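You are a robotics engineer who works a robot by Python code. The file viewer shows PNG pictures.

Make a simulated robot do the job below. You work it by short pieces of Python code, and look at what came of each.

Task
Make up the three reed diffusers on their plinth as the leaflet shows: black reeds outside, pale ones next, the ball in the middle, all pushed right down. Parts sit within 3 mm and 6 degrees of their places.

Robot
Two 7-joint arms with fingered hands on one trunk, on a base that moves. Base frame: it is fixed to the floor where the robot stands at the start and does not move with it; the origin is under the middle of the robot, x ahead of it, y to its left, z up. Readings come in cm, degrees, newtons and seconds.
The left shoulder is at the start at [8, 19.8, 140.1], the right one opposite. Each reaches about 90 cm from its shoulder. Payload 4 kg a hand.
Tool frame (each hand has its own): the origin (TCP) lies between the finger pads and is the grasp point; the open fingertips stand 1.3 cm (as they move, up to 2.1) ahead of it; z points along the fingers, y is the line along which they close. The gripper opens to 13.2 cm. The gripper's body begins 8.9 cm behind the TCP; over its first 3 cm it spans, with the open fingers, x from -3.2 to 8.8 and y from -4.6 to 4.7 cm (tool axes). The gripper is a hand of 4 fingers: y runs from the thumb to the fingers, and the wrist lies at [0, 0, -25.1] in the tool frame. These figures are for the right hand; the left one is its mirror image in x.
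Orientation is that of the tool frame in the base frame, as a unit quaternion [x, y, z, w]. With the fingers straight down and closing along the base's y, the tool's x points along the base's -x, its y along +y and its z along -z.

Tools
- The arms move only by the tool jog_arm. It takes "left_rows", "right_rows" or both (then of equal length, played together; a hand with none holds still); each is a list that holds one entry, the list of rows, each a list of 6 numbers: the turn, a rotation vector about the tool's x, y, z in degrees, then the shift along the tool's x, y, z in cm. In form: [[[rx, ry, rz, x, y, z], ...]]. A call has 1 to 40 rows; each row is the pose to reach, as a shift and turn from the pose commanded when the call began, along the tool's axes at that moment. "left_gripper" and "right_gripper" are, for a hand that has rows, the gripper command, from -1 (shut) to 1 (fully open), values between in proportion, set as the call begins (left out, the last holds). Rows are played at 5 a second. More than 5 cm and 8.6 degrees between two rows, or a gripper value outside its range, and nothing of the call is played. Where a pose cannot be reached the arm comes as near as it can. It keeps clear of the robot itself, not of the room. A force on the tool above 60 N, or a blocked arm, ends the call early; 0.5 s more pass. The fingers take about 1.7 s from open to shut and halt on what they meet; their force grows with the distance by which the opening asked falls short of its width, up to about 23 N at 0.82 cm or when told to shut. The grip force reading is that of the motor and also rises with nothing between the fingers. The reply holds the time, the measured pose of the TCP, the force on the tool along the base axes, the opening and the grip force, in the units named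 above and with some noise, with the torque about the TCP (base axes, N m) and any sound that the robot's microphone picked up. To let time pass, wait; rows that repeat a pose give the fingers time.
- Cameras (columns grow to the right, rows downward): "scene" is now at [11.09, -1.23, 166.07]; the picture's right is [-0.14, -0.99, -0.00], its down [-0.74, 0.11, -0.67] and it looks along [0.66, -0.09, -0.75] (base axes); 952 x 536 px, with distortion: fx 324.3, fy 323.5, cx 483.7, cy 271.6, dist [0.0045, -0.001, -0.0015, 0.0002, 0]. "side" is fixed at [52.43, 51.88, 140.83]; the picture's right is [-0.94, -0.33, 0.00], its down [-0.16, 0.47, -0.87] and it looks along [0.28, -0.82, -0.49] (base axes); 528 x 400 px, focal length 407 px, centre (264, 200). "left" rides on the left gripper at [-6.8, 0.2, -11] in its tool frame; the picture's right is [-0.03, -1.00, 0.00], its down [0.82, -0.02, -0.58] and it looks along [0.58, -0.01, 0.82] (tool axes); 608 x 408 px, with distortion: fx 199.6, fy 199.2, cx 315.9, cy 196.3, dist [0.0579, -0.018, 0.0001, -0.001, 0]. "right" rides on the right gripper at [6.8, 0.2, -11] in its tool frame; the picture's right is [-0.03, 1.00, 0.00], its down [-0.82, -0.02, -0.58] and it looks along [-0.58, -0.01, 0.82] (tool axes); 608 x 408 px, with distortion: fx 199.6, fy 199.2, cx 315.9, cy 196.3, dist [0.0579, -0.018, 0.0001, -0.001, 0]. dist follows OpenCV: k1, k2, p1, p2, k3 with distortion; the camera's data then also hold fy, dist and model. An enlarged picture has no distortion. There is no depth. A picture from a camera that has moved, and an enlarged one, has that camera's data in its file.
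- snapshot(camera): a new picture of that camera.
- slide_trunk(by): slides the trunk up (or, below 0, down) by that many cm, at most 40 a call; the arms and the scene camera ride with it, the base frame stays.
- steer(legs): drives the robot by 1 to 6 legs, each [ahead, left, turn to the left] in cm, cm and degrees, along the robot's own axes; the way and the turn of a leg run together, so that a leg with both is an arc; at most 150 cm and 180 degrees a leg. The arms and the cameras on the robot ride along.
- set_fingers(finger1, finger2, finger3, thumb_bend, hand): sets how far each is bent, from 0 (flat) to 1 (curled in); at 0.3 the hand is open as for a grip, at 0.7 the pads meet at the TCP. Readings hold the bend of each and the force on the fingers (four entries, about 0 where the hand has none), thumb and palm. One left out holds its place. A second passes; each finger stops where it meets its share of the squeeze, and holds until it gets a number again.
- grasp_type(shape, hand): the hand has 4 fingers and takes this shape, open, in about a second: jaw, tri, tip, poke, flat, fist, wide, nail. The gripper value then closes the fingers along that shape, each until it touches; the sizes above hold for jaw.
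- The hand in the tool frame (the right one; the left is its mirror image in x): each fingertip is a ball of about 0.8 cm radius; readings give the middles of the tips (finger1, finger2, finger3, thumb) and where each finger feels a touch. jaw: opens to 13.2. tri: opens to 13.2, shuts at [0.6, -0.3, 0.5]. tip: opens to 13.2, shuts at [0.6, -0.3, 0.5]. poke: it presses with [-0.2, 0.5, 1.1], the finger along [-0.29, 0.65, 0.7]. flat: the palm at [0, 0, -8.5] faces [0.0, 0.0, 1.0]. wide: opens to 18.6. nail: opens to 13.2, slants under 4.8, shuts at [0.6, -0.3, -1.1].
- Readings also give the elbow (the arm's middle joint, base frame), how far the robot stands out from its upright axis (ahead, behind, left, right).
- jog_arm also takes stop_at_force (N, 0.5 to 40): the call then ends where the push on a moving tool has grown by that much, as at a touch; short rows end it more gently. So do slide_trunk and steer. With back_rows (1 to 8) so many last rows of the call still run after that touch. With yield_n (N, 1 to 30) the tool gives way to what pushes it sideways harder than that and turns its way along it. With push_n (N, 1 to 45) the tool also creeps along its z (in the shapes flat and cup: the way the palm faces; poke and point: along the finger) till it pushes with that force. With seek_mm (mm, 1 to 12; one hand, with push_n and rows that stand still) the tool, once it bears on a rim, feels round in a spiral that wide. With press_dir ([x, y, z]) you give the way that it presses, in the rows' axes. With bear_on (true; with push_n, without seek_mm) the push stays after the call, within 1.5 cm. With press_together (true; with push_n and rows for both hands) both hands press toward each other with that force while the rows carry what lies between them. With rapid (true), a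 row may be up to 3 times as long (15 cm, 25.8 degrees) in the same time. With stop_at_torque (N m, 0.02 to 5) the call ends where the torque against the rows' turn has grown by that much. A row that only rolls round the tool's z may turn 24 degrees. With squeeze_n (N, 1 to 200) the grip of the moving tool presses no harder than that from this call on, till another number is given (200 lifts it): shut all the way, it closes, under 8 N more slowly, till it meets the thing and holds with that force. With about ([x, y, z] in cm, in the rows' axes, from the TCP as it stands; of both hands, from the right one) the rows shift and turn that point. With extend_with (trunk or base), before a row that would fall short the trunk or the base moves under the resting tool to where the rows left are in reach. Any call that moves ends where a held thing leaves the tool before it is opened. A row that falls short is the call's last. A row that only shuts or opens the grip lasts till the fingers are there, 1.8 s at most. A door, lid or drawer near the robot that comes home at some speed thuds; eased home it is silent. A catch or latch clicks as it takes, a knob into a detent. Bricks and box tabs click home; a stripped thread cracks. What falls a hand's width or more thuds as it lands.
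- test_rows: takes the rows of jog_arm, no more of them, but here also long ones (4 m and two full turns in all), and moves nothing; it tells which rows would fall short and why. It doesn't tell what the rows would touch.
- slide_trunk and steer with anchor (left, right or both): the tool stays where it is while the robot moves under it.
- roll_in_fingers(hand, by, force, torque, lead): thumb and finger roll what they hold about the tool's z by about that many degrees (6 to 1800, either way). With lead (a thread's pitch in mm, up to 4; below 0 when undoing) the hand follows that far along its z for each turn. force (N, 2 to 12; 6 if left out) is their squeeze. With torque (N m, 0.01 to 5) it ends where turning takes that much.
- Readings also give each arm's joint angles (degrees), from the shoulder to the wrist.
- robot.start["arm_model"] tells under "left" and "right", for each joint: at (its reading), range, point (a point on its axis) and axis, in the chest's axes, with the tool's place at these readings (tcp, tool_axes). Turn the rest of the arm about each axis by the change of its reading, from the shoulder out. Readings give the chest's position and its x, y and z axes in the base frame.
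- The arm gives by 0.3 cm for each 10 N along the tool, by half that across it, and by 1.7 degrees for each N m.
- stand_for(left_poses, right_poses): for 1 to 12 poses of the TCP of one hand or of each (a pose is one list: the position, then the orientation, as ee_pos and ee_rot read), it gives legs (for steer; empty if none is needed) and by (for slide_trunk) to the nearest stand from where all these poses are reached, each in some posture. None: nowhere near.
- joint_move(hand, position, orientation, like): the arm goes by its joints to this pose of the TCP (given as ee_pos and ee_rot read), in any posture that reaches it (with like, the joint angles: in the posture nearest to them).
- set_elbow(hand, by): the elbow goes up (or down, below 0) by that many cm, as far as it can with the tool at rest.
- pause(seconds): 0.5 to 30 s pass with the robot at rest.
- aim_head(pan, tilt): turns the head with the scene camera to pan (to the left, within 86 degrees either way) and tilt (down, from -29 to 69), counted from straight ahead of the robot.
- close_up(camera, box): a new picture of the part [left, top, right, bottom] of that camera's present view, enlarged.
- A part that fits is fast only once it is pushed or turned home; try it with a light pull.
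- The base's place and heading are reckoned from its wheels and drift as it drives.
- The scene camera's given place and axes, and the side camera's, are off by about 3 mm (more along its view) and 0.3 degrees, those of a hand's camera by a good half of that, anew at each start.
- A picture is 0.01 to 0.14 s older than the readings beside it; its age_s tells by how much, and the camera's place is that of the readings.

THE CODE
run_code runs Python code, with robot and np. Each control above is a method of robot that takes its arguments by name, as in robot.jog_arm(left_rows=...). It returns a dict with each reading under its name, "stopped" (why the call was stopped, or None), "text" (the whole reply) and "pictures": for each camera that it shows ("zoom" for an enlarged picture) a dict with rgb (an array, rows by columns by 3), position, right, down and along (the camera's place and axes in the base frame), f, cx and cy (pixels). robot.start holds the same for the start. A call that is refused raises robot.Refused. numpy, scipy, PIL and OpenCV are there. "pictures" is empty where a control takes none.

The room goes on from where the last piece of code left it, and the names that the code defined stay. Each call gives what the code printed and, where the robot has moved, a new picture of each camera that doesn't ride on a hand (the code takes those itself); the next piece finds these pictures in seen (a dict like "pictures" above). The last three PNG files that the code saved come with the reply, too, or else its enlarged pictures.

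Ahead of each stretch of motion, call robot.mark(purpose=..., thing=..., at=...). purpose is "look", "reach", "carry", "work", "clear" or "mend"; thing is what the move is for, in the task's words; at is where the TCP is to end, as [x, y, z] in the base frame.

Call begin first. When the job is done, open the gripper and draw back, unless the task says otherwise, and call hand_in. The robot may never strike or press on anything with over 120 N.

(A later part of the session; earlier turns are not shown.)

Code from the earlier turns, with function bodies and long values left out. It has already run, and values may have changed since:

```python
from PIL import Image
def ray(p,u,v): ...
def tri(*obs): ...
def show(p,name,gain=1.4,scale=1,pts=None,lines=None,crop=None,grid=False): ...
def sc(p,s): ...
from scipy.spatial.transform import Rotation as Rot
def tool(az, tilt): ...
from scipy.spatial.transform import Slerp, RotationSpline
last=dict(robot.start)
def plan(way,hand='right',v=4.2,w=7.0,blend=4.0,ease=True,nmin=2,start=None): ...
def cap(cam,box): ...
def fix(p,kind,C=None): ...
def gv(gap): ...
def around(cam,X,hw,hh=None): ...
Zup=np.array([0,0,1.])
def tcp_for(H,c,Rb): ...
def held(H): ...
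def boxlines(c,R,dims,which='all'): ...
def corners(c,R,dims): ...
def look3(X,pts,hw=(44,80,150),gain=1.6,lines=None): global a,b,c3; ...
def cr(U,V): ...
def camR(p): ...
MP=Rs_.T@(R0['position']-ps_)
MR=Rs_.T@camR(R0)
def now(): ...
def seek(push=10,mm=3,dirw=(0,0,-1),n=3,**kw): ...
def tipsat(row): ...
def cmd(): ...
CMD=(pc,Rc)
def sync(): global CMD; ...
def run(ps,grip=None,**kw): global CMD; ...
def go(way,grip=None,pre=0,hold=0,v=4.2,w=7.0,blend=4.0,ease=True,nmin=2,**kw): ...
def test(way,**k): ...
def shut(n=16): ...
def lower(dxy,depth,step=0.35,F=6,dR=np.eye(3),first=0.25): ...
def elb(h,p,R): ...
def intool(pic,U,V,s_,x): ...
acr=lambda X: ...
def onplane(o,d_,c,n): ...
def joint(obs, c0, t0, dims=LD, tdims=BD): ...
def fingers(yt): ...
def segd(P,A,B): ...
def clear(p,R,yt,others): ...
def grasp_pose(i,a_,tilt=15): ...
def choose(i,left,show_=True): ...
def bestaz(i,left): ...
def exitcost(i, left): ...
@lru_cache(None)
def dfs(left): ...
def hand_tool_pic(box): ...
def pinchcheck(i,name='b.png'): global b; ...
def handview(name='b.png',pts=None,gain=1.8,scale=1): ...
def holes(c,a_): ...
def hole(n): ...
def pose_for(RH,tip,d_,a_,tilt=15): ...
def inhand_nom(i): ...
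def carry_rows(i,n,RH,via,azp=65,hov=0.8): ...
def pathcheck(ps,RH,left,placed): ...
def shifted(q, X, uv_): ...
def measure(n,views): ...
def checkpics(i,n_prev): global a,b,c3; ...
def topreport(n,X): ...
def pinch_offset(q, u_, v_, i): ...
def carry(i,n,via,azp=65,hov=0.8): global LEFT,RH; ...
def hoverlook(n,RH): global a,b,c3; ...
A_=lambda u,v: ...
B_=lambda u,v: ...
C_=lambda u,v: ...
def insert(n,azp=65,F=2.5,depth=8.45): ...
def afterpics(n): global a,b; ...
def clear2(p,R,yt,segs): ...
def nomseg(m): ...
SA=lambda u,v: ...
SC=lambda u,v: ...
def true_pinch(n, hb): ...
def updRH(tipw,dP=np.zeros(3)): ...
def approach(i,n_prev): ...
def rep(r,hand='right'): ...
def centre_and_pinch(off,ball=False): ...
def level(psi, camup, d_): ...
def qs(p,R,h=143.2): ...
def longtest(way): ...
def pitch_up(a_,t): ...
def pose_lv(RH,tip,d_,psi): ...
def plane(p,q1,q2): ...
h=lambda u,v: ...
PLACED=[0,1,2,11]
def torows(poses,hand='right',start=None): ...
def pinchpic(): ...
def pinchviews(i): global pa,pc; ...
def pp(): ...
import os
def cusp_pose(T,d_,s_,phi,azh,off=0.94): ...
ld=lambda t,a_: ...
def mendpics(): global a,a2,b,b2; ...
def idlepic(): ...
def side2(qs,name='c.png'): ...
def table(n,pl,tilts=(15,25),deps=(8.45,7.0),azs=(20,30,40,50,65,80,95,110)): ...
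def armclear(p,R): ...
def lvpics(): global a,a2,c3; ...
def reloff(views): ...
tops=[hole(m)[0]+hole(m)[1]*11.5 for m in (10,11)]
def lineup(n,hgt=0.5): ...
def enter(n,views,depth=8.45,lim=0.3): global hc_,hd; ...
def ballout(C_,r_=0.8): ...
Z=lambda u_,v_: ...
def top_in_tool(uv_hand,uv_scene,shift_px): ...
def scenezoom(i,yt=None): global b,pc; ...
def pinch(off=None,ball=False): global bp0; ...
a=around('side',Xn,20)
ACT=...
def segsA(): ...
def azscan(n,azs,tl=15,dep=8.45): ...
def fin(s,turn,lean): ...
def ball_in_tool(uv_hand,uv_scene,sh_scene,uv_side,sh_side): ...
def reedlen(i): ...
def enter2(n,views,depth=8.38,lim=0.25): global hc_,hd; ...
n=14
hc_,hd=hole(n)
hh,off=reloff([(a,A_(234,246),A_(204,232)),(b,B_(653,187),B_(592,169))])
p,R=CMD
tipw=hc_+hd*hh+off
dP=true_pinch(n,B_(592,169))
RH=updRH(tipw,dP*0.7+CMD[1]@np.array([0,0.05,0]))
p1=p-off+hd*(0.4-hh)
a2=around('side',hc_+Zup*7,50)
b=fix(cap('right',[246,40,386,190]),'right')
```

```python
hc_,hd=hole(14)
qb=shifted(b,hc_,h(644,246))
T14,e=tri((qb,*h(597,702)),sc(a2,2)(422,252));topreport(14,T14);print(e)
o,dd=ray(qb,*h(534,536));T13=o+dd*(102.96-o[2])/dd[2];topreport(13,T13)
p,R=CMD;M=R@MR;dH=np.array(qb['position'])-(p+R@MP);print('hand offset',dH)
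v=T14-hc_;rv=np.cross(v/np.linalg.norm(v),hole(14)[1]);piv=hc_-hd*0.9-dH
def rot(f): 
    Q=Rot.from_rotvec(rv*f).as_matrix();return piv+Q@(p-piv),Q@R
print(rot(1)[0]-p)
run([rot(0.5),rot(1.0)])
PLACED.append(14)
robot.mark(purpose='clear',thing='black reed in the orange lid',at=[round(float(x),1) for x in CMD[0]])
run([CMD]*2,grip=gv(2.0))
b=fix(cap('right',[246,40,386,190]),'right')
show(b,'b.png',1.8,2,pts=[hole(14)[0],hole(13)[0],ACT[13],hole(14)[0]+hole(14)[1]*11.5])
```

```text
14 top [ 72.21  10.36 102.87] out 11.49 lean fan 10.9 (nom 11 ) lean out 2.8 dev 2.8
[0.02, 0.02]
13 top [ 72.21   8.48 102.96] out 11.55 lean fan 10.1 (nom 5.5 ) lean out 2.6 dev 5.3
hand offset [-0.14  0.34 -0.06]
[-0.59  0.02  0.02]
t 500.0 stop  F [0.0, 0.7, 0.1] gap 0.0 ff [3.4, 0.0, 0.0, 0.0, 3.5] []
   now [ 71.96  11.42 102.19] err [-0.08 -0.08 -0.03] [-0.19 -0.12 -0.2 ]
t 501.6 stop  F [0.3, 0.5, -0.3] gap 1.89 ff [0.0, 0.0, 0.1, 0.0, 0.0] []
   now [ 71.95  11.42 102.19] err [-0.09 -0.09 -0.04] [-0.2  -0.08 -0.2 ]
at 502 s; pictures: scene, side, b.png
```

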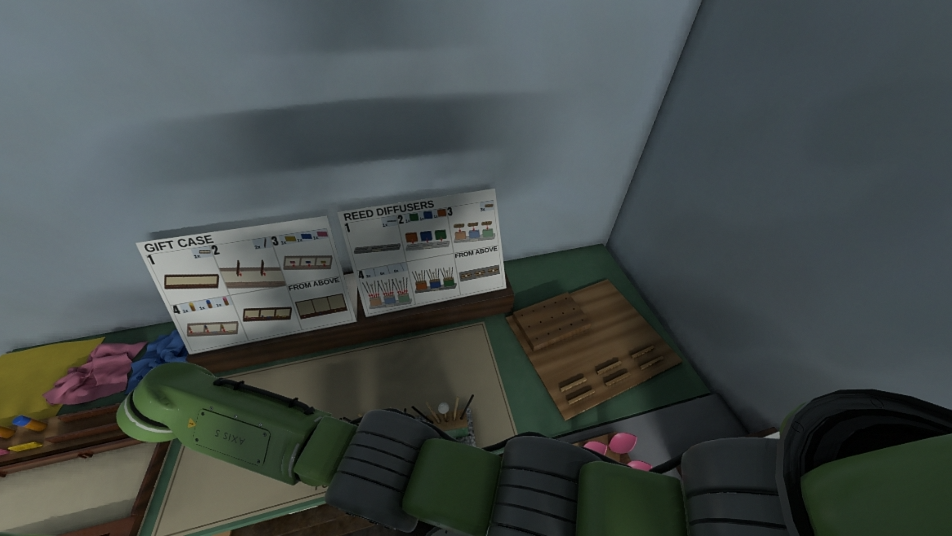

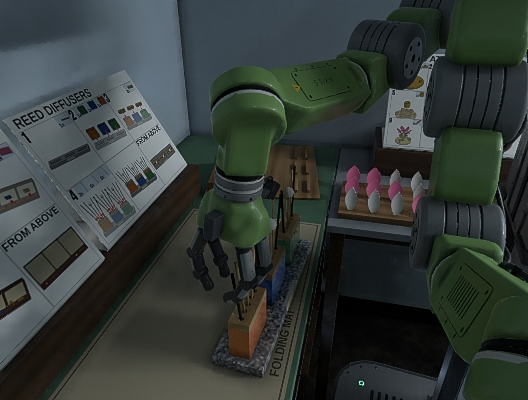

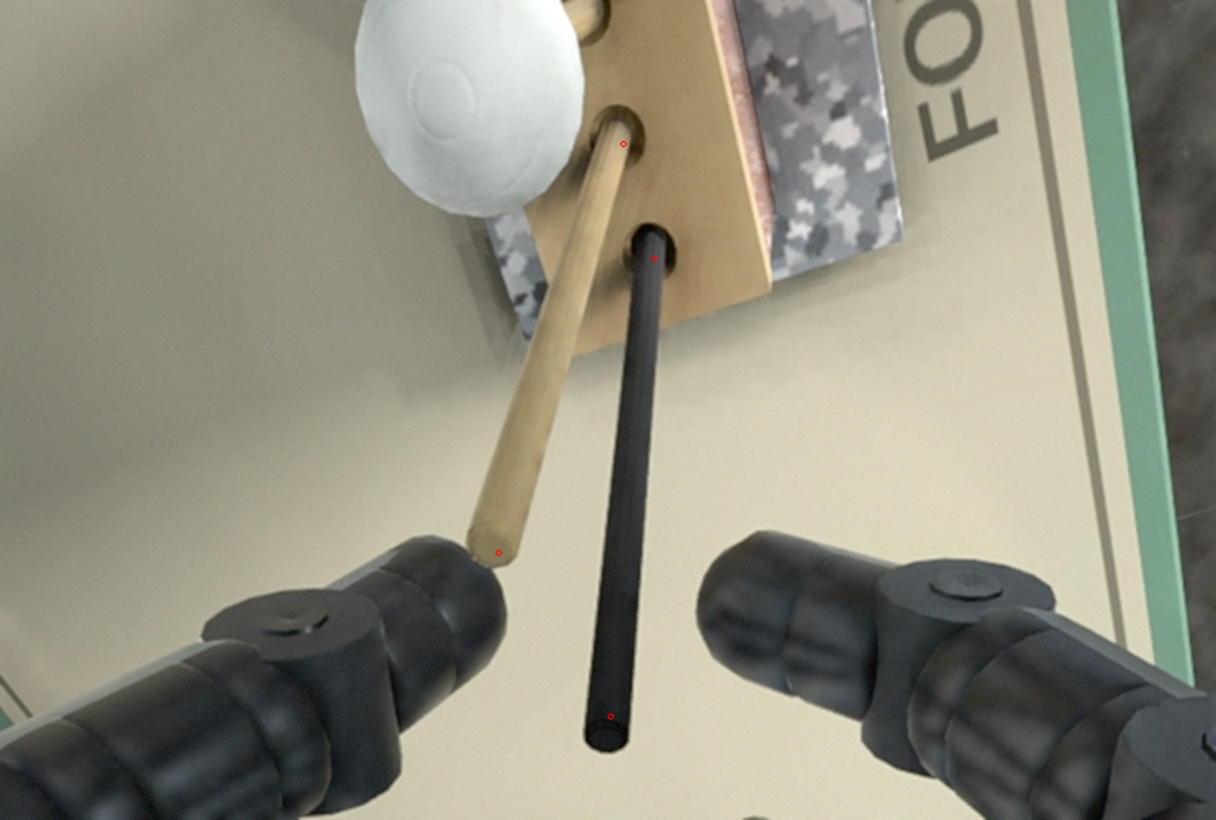

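```python
qb=shifted(b,hole(14)[0],h(651,253));p,R=CMD;dH=np.array(qb['position'])-(p+R@MP)
o,dd=ray(qb,*h(493,544));T13=o+dd*(102.96-o[2])/dd[2];topreport(13,T13)
o,dd=ray(qb,*h(607,734));T14=o+dd*(102.8-o[2])/dd[2];topreport(14,T14);ACT[14]=T14;ACT[13]=T13
h13,d13=hole(13);u13=(T13-h13)/np.linalg.norm(T13-h13);G=T13-u13*1.2
R1=Rot.align_vectors([u13],[Zup])[0].as_matrix()@tool(80,15)
p1=G-R1@np.array([1.83,0,0.5])-dH;print(dH,p1-p,np.degrees(Rot.from_matrix(R1@R.T).as_rotvec()))
S=segsA();So=[s for s,m in zip(S,PLACED) if m!=13]
sl=Slerp([0,1],Rot.from_matrix([R,R1]))
ps=[(p+(p1-p)*f,sl(f).as_matrix()) for f in (0.2,0.55,0.87,1)]
print([round(float(clear2(p_+dH,R_,1.75,S)),2) for p_,R_ in ps])
rv13=np.cross(u13,d13);Q=Rot.from_rotvec(rv13).as_matrix();piv=h13-d13*0.9-dH
print('closed',clear2(p1+dH,R1,0.8,So),'after',clear2(piv+Q@(p1-piv)+dH,Q@R1,0.8,So),clear2(piv+Q@(p1-piv)+dH,Q@R1,1.6,So))
```

```text
13 top [ 72.15   8.4  102.96] out 11.53 lean fan 9.7 (nom 5.5 ) lean out 2.3 dev 4.8
14 top [ 71.76  10.72 102.8 ] out 11.48 lean fan 12.8 (nom 11 ) lean out 0.6 dev 1.9
[-0.04  0.29 -0.03] [ 0.43 -1.85  0.24] [3.1  7.16 5.15]
[0.72, 0.71, 0.82, 0.59]
closed 0.21470460877979236 after -0.5836956881142391 0.12447136511506174
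at 502 s; pictures: none, as the robot has not moved
```

```python
robot.mark(purpose='mend',thing='pale reed leaning at the edge of its hole in the orange lid',at=[round(float(x),1) for x in p1])
run(ps)
b=fix(cap('right',[246,40,386,190]),'right')
P_=CMD[0]+CMD[1]@np.array([1.83,0,.5])
show(b,'b.png',1.8,2,pts=[hole(14)[0],hole(13)[0]])
pa=around('side',P_,26);show(pa,'a.png',2.2,2,pts=[CMD[0]+dH+CMD[1]@np.array([x,y,.5]) for y in (1.75,-1.75) for x in (1.83,-1.8)]+[T13,T14])
```

```text
t 502.9 stop  F [0.6, 0.3, -0.1] gap 1.9 ff [0.1, 0.0, 0.0, 0.0, 0.0] []
   now [ 72.16   9.59 102.43] err [-0.31 -0.07 -0.03] [0.33 0.04 0.02]
at 503 s; pictures: scene, side, b.png, a.png
```

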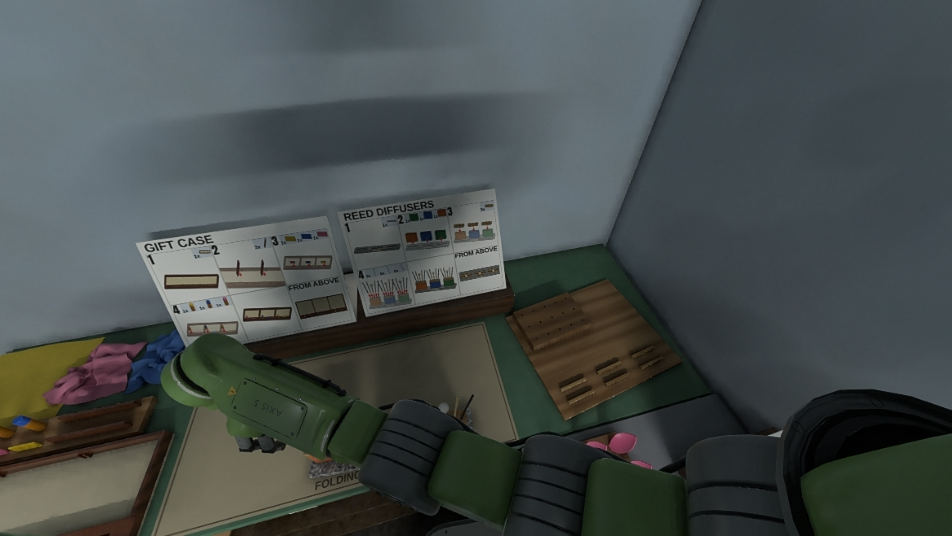

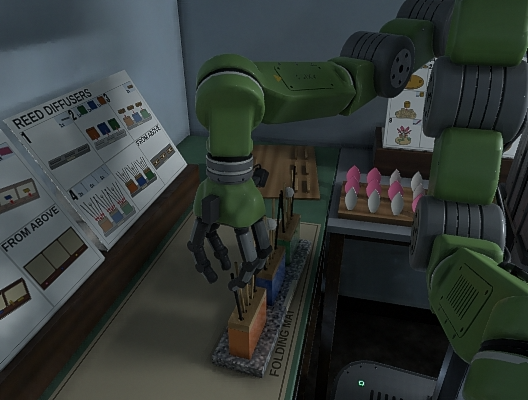

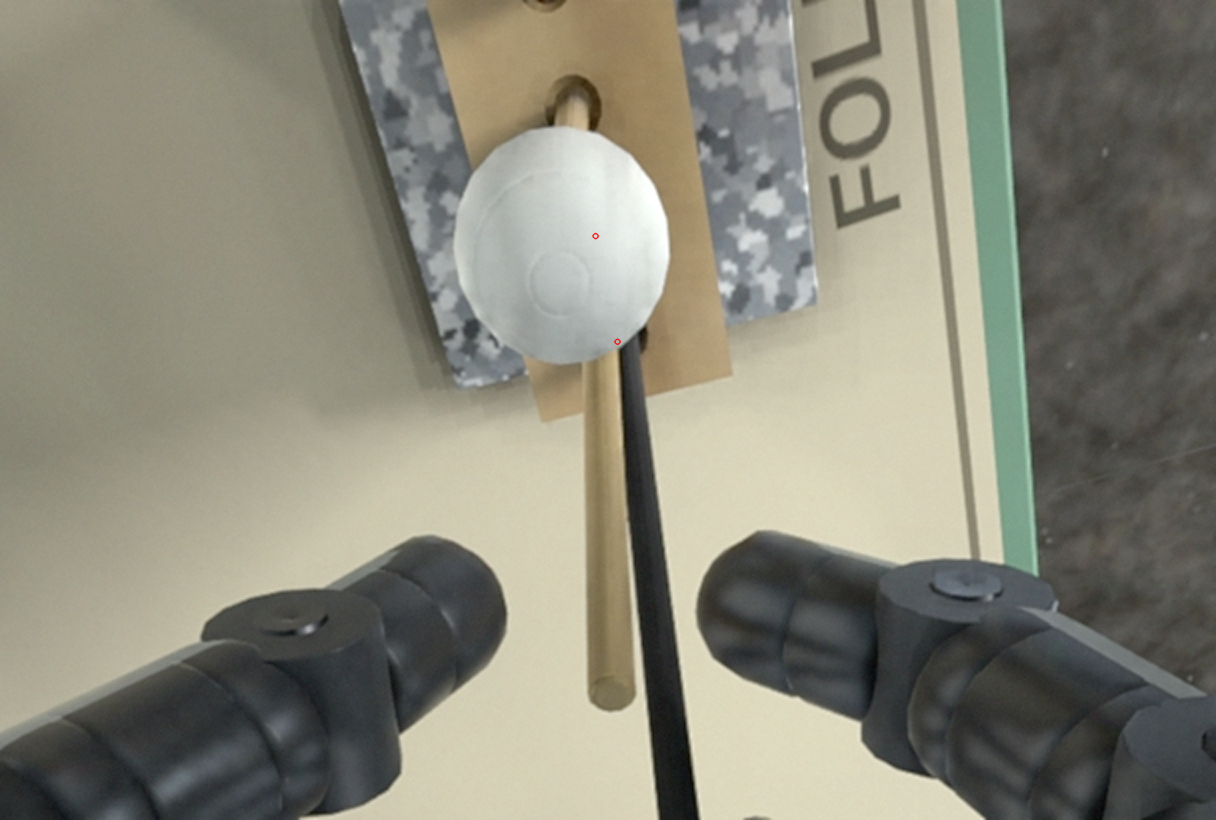

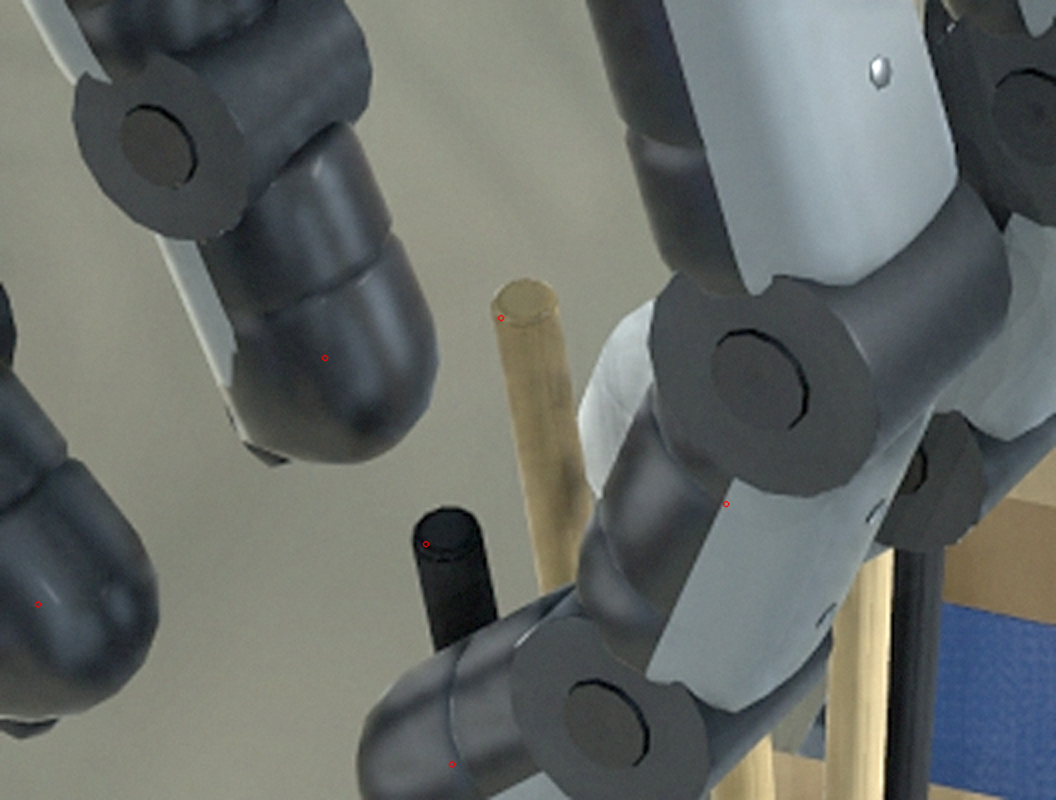

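```python
p,R=CMD;M=R@MR
qh={**b,'position':p+dH+R@MP,'right':M[:,0],'down':M[:,1],'along':M[:,2]}
X,e=tri((qh,*h(611+5,692+2)),(pa,*h(525-13,302-1)));t=R.T@(X-p-dH)-np.array([1.83,0,.5]);ut=R.T@u13;d=t@ut;off=t-ut*d;print(d,off,e)
a=around('side',hole(13)[0]+Zup*0.5,24);show(a,'a.png',1.8,2,pts=[hole(k)[0] for k in range(10,15)])
```

```text
1.3249728623888894 [ 0.08  0.04 -0.02] [0.02, 0.02]
at 503 s; pictures: a.png
```

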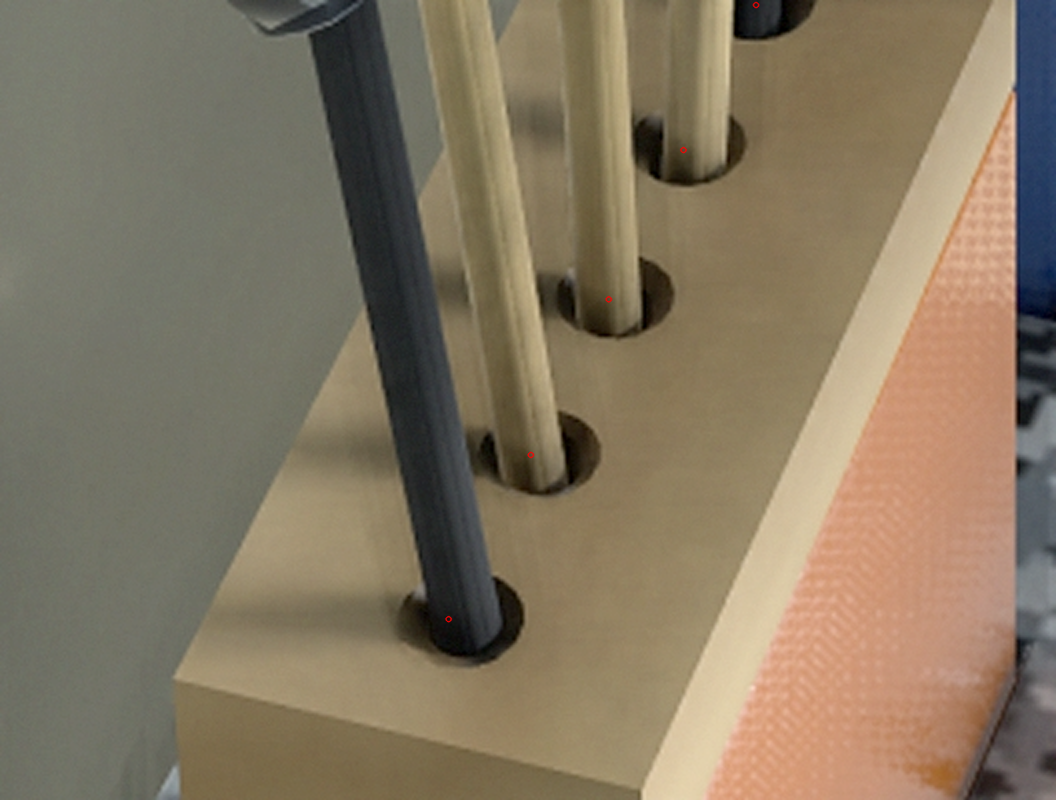

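```python
p,R=CMD;p1=p+R@np.array([off[0],0,off[2]])
r=run([(p1,R)]*5,grip=gv(0.08),squeeze_n=3);ff=last['right_finger forces']
if min(ff[0],ff[4])<1.2: r=run([CMD]*2);ff=last['right_finger forces']
print(r.get('right_touch'));assert min(ff[0],ff[4])>1.2
p,R=CMD;piv=h13-d13*0.9-dH
def rot(f,up):
    Q=Rot.from_rotvec(rv13*f).as_matrix();return piv+Q@(p-piv)+d13*up,Q@R
r=run([rot(0,0.2),rot(0.3,0.25),rot(0.65,0.25),rot(0.95,0.2),rot(0.95,0.03)]);print(r.get('right_touch'))
b=fix(cap('right',[246,40,386,190]),'right');show(b,'b.png',1.8,1,pts=[hole(12)[0],h13+d13*11.55])
pa=around('side',P_,26);show(pa,'a.png',2.2,2,pts=[h13+d13*11.55,hole(14)[0]+hole(14)[1]*11.45])
```

```text
t 504.6 stop  F [0.3, 0.3, -0.5] gap 0.0 ff [3.1, 0.0, 0.0, 0.0, 3.0] []
   now [ 72.37   9.5  102.46] err [-0.08 -0.08 -0.01] [ 0.17 -0.08  0.04]
[[1.73, 0.31, 0.58], None, None, [1.72, -0.27, 0.59]]
t 506.0 stop  F [-0.8, -0.1, -0.5] gap 0.0 ff [3.0, 0.0, 0.1, 0.0, 2.9] []
   now [ 71.82   8.6  102.72] err [-0.19 -0.16 -0.02] [ 0.09 -0.1  -0.33]
[[1.73, 0.35, 0.59], None, None, [1.7, -0.21, 0.59]]
at 506 s; pictures: scene, side, b.png, a.png
```

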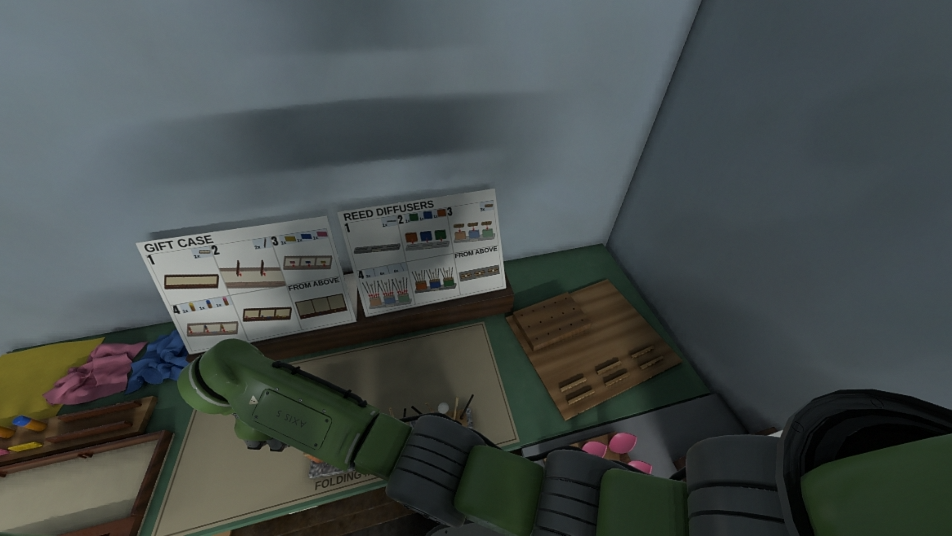

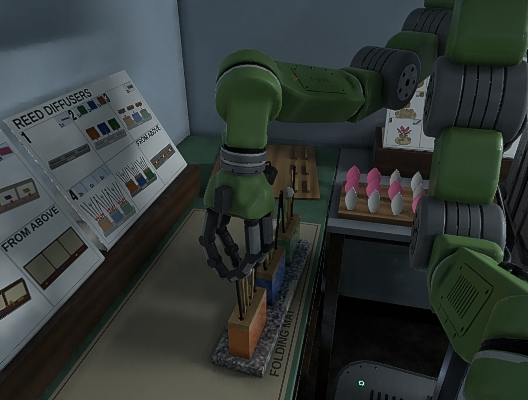

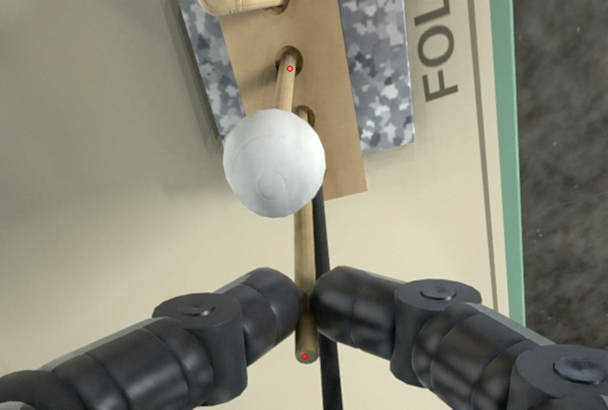

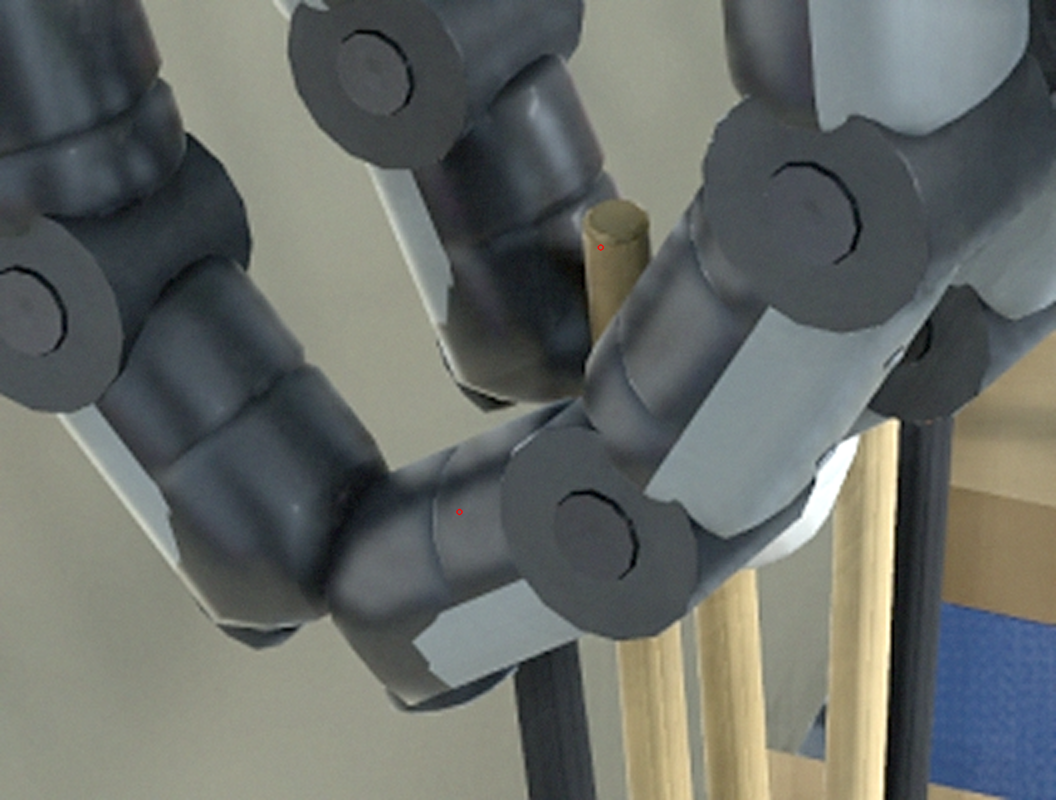

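```python
p,R=CMD;pE=np.array([68,-50,114.]);RE=tool(70,10)
way=[(p+d13*7,R),(np.array([71,-15,115.]),tool(76,12)),(pE,RE)]
ps0=[CMD]*2+[(p+d13*z,R) for z in (0.7,2.2,4.2)]
ps=plan(way,start=ps0[-1],blend=2.5,v=4.2)
t=robot.test_rows(right_rows=torows(ps0+ps,start=CMD))['text'];print(len(ps),t[:50]);assert 'every row' in t
S=segsA();print([round(float(clear2(p_,R_,min(7.4,1.8+0.8*k),S)),1) for k,(p_,R_) in enumerate(ps)])
robot.mark(purpose='clear',thing='the finished reed diffusers',at=[float(x) for x in pE])
run(ps0,grip=gv(2.0))
run(ps,grip=1)
tops=[hole(m)[0]+hole(m)[1]*(7.8 if m%5==2 else 11.5) for m in range(15)]
FS={};FC={}
for k,m in (('O',12),('M',7),('G',2)):
    X=hole(m)[0]+Zup*5.5
    FS[k]=around('side',X,62);FC[k]=around('scene',X,62)
    show(FS[k],'tmp.png',1.8,2,pts=tops+[hole(j)[0] for j in range(15)],crop=(124,0,404,400));i1=np.array(Image.open('tmp.png'))
    show(FC[k],'tmp.png',1.8,1.5,pts=tops+[hole(j)[0] for j in range(15)],crop=(126,0,826,533));i2=np.array(Image.open('tmp.png'))
    Image.fromarray(np.hstack([i1,i2[:800]])).save('f%s.png'%k)
import os;os.remove('tmp.png')
```

```text
17 right hand would fall short: row 15, 16, 17, 18, 1
Traceback (most recent call last):
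  File "code192", line 6, in <module>
    t=robot.test_rows(right_rows=torows(ps0+ps,start=CMD))['text'];print(len(ps),t[:50]);assert 'every row' in t
                                                                                                ^^^^^^^^^^^^^^^^
AssertionError
at 506 s; pictures: scene, side
```

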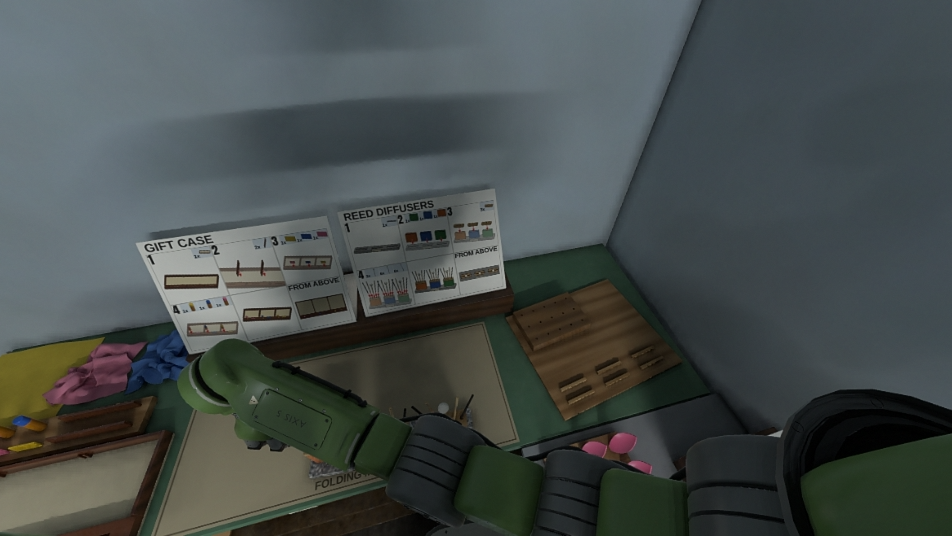

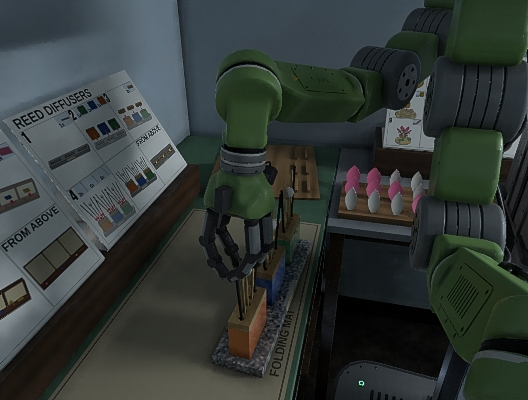

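```python
p,R=CMD;pE=np.array([84,-42,110.]);RE=tool(70,15)
way=[(p+d13*7,R),(np.array([77,-13,112.]),tool(76,14)),(pE,RE)]
ps0=[CMD]*2+[(p+d13*z,R) for z in (0.7,2.2,4.2)]
ps=plan(way,start=ps0[-1],blend=2.5,v=4.2)
t=robot.test_rows(right_rows=torows(ps0+ps,start=CMD))['text'];print(len(ps),t[:50]);assert 'every row' in t
S=segsA();cl=[round(float(clear2(p_,R_,min(7.4,1.8+0.8*k),S)),1) for k,(p_,R_) in enumerate(ps)];print(cl);assert min(cl)>2
robot.mark(purpose='clear',thing='the finished reed diffusers',at=[float(x) for x in pE])
run(ps0,grip=gv(2.0))
run(ps,grip=1)
tops=[hole(m)[0]+hole(m)[1]*(7.8 if m%5==2 else 11.5) for m in range(15)]
FS={};FC={}
for k,m in (('O',12),('M',7),('G',2)):
    X=hole(m)[0]+Zup*5.5
    FS[k]=around('side',X,62);FC[k]=around('scene',X,62)
    show(FS[k],'tmp.png',1.8,2,pts=tops+[hole(j)[0] for j in range(15)],crop=(124,0,404,400));i1=np.array(Image.open('tmp.png'))
    show(FC[k],'tmp.png',1.8,1.5,pts=tops+[hole(j)[0] for j in range(15)],crop=(126,0,826,534));i2=np.array(Image.open('tmp.png'))
    Image.fromarray(np.hstack([i1,i2[:800]])).save('f%s.png'%k)
import os;os.remove('tmp.png')
```

```text
16 every row is in reach
right fingertips at the last
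[4.1, 5.9, 5.9, 6.4, 6.7, 7.2, 7.3, 7.5, 6.9, 6.7, 6.3, 6.5, 7.8, 9.0, 9.0, 9.0]
t 508.9 stop  F [-1.3, 0.3, 0.0] gap 1.99 ff [0.1, 0.1, 0.0, 0.1, 0.1] []
   now [ 72.05   8.94 106.79] err [ 0.05 -0.21 -0.13] [-0.07 -0.05 -0.17]
t 512.7 stop  F [0.3, -0.3, 0.3] gap 13.21 ff [0.1, 0.1, 0.1, 0.1, 0.1] []
   now [ 84.09 -42.1  109.95] err [ 0.09 -0.1  -0.05] [-0.07 -0.21  0.1 ]
at 513 s; pictures: scene, side, fO.png, fM.png, fG.png
```

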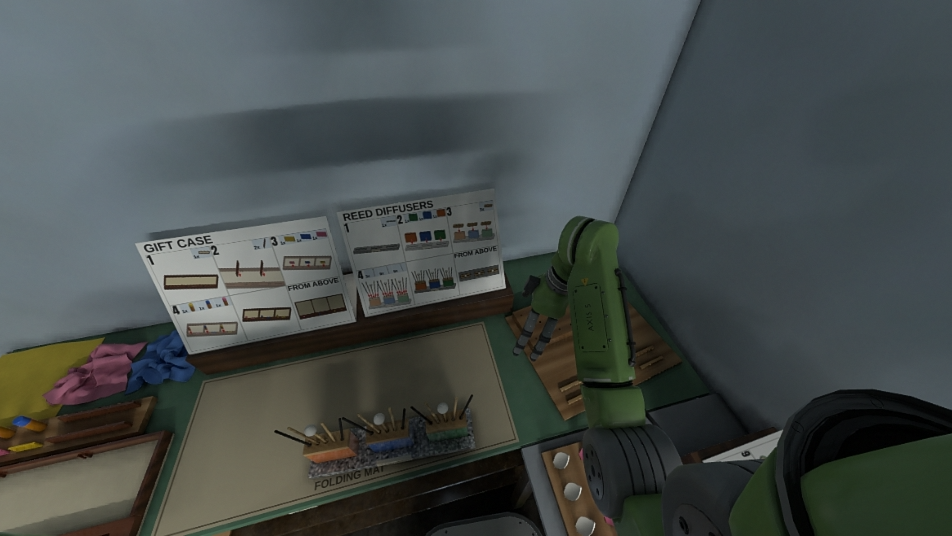

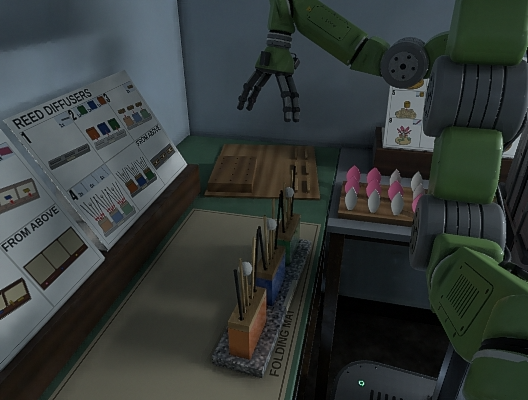

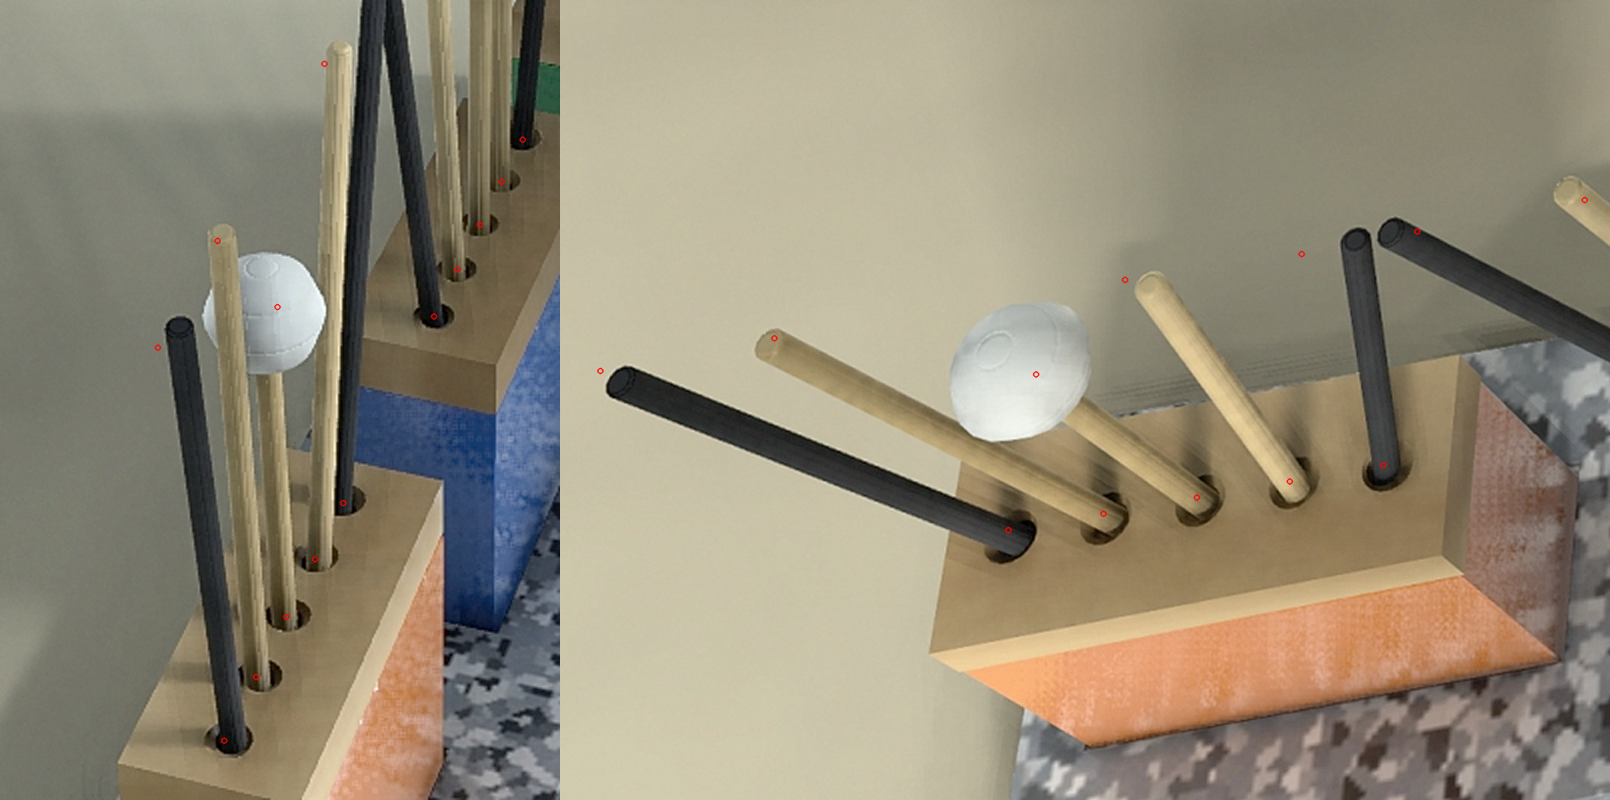

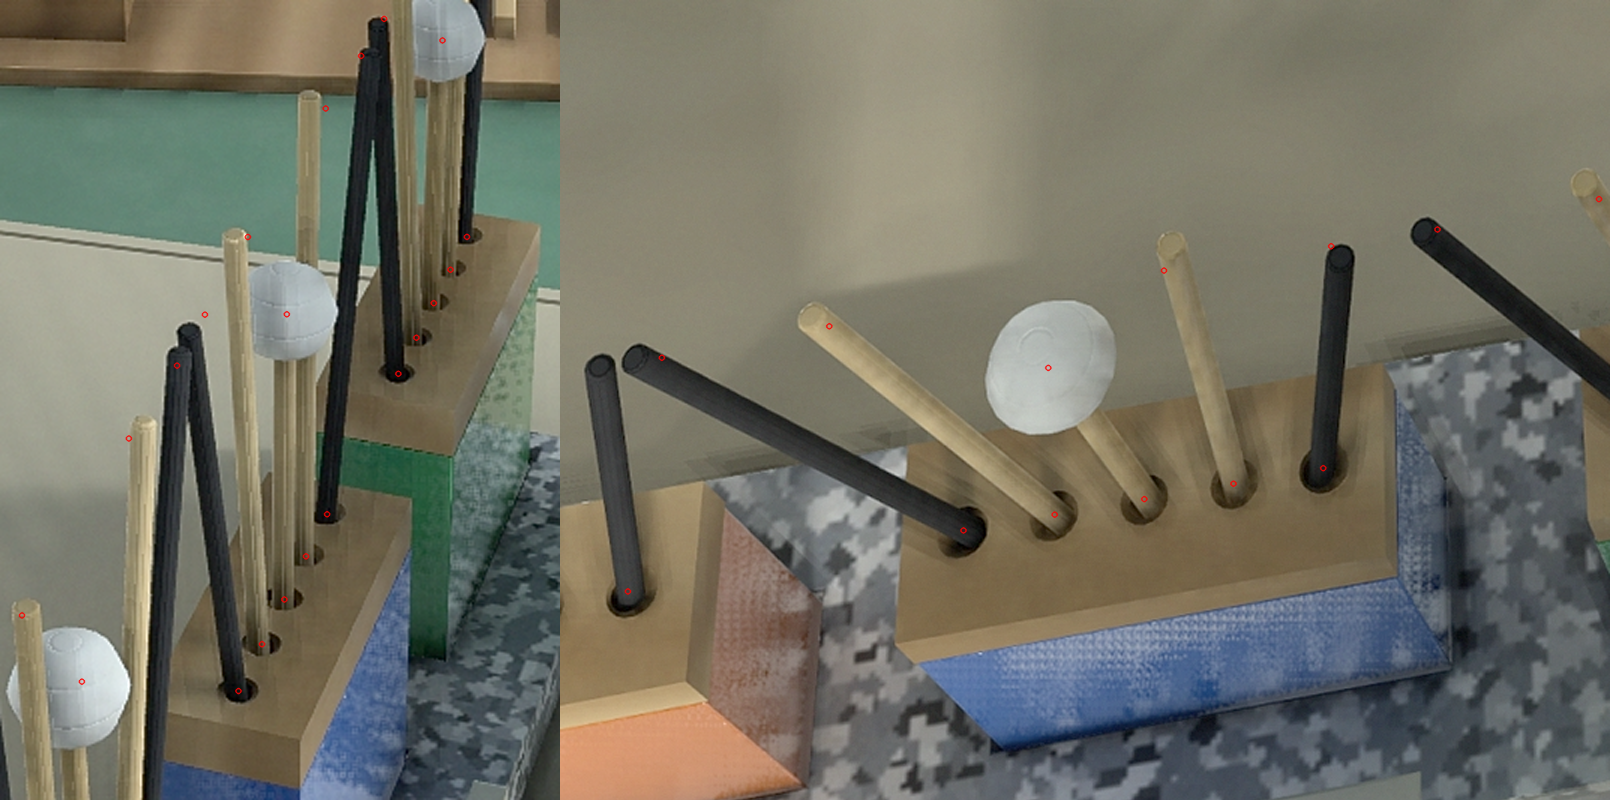

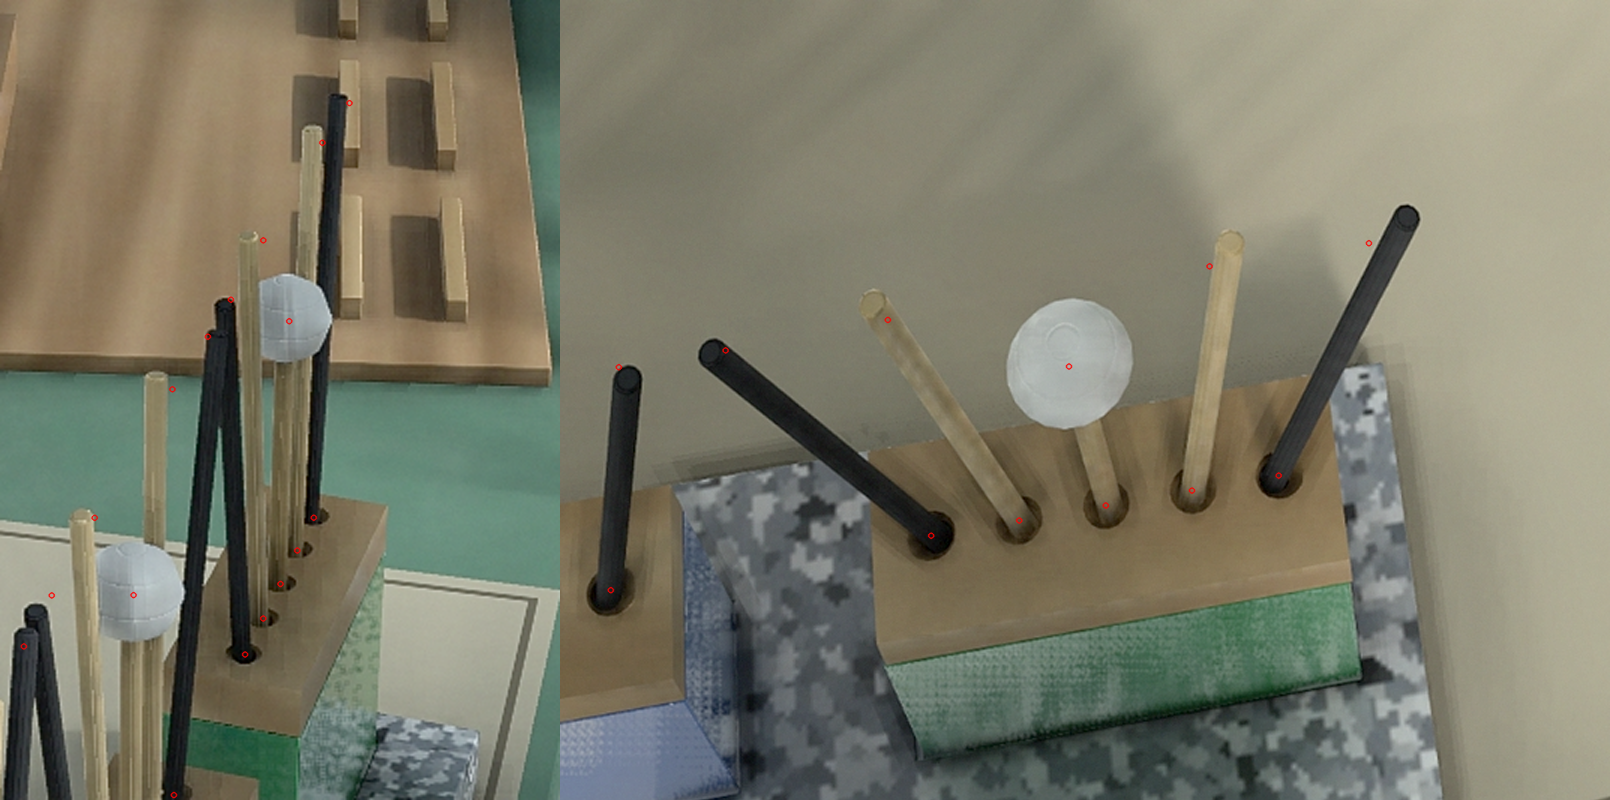

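```python
S_=lambda k,u,v:(FS[k],(u+.5)/2-.5+124,(v+.5)/2-.5)
K_=lambda k,u,v:(FC[k],(u-560+.5)/1.5-.5+126,(v+.5)/1.5-.5)
obs={14:(S_('O',180,326),K_('O',621,382)),13:(S_('O',221,232),K_('O',769,345)),12:(S_('O',264,313),K_('O',1020,372)),11:(S_('O',339,48),K_('O',1149,287)),
10:(S_('M',179,353),K_('M',600,367)),9:(S_('M',189,331),K_('M',636,359)),8:(S_('M',235,236),K_('M',813,318)),7:(S_('M',288,311),K_('M',1051,367)),6:(S_('M',310,95),K_('M',1171,244)),5:(S_('M',370,53),K_('M',1341,258)),
4:(S_('G',225,304),K_('G',712,353)),3:(S_('G',248,236),K_('G',873,304)),2:(S_('G',287,318),K_('G',1070,363)),1:(S_('G',312,130),K_('G',1230,243)),0:(S_('G',338,98),K_('G',1407,218))}
for m in range(15):
    X,e=tri(*obs[m]);topreport(m,X);ACT[m]=X
q=cap('scene',[330,180,520,320]);show(q,'a.png',1.5,1.3)
q=cap('scene',[265,385,495,500]);show(q,'b.png',1.8,1.3)
q=fix(cap('side',[190,280,330,386]),'side');show(q,'c.png',2.0,2)
```

```text
0 top [ 72.93 -27.88 102.64] out 11.41 lean fan -14.9 (nom -11 ) lean out 2.3 dev 4.5
1 top [ 72.75 -24.73 103.16] out 11.64 lean fan -7.5 (nom -5.5 ) lean out 1.7 dev 2.6
2 top [ 72.4  -21.55  99.47] out 7.85 lean fan -0.2 (nom 0 ) lean out 0.3 dev 0.4
3 top [ 72.57 -18.48 103.22] out 11.68 lean fan 6.5 (nom 5.5 ) lean out 1.4 dev 1.7
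4 top [ 72.26 -15.65 102.88] out 11.52 lean fan 12.2 (nom 11 ) lean out 0.2 dev 1.2
5 top [ 72.02 -14.23 102.88] out 11.53 lean fan -11.8 (nom -11 ) lean out -1.0 dev 1.3
6 top [ 72.54 -11.38 103.22] out 11.69 lean fan -6.2 (nom -5.5 ) lean out 1.9 dev 2.0
7 top [72.08 -8.49 99.44] out 7.84 lean fan -0.5 (nom 0 ) lean out -0.1 dev 0.5
8 top [ 72.2   -5.36 103.16] out 11.64 lean fan 6.7 (nom 5.5 ) lean out 0.8 dev 1.4
9 top [ 72.1   -2.3  102.74] out 11.46 lean fan 13.5 (nom 11 ) lean out 0.7 dev 2.6
10 top [ 72.1   -1.67 102.62] out 11.42 lean fan -15.1 (nom -11 ) lean out 1.0 dev 4.2
11 top [ 71.66   1.48 103.12] out 11.63 lean fan -7.7 (nom -5.5 ) lean out -0.9 dev 2.3
12 top [71.88  5.02 99.41] out 7.82 lean fan 2.0 (nom 0 ) lean out 0.9 dev 2.2
13 top [ 71.59   7.53 103.22] out 11.67 lean fan 5.3 (nom 5.5 ) lean out -0.6 dev 0.6
14 top [ 71.4    9.91 103.03] out 11.56 lean fan 8.6 (nom 11 ) lean out -1.3 dev 2.7
at 513 s; pictures: a.png, b.png, c.png
```

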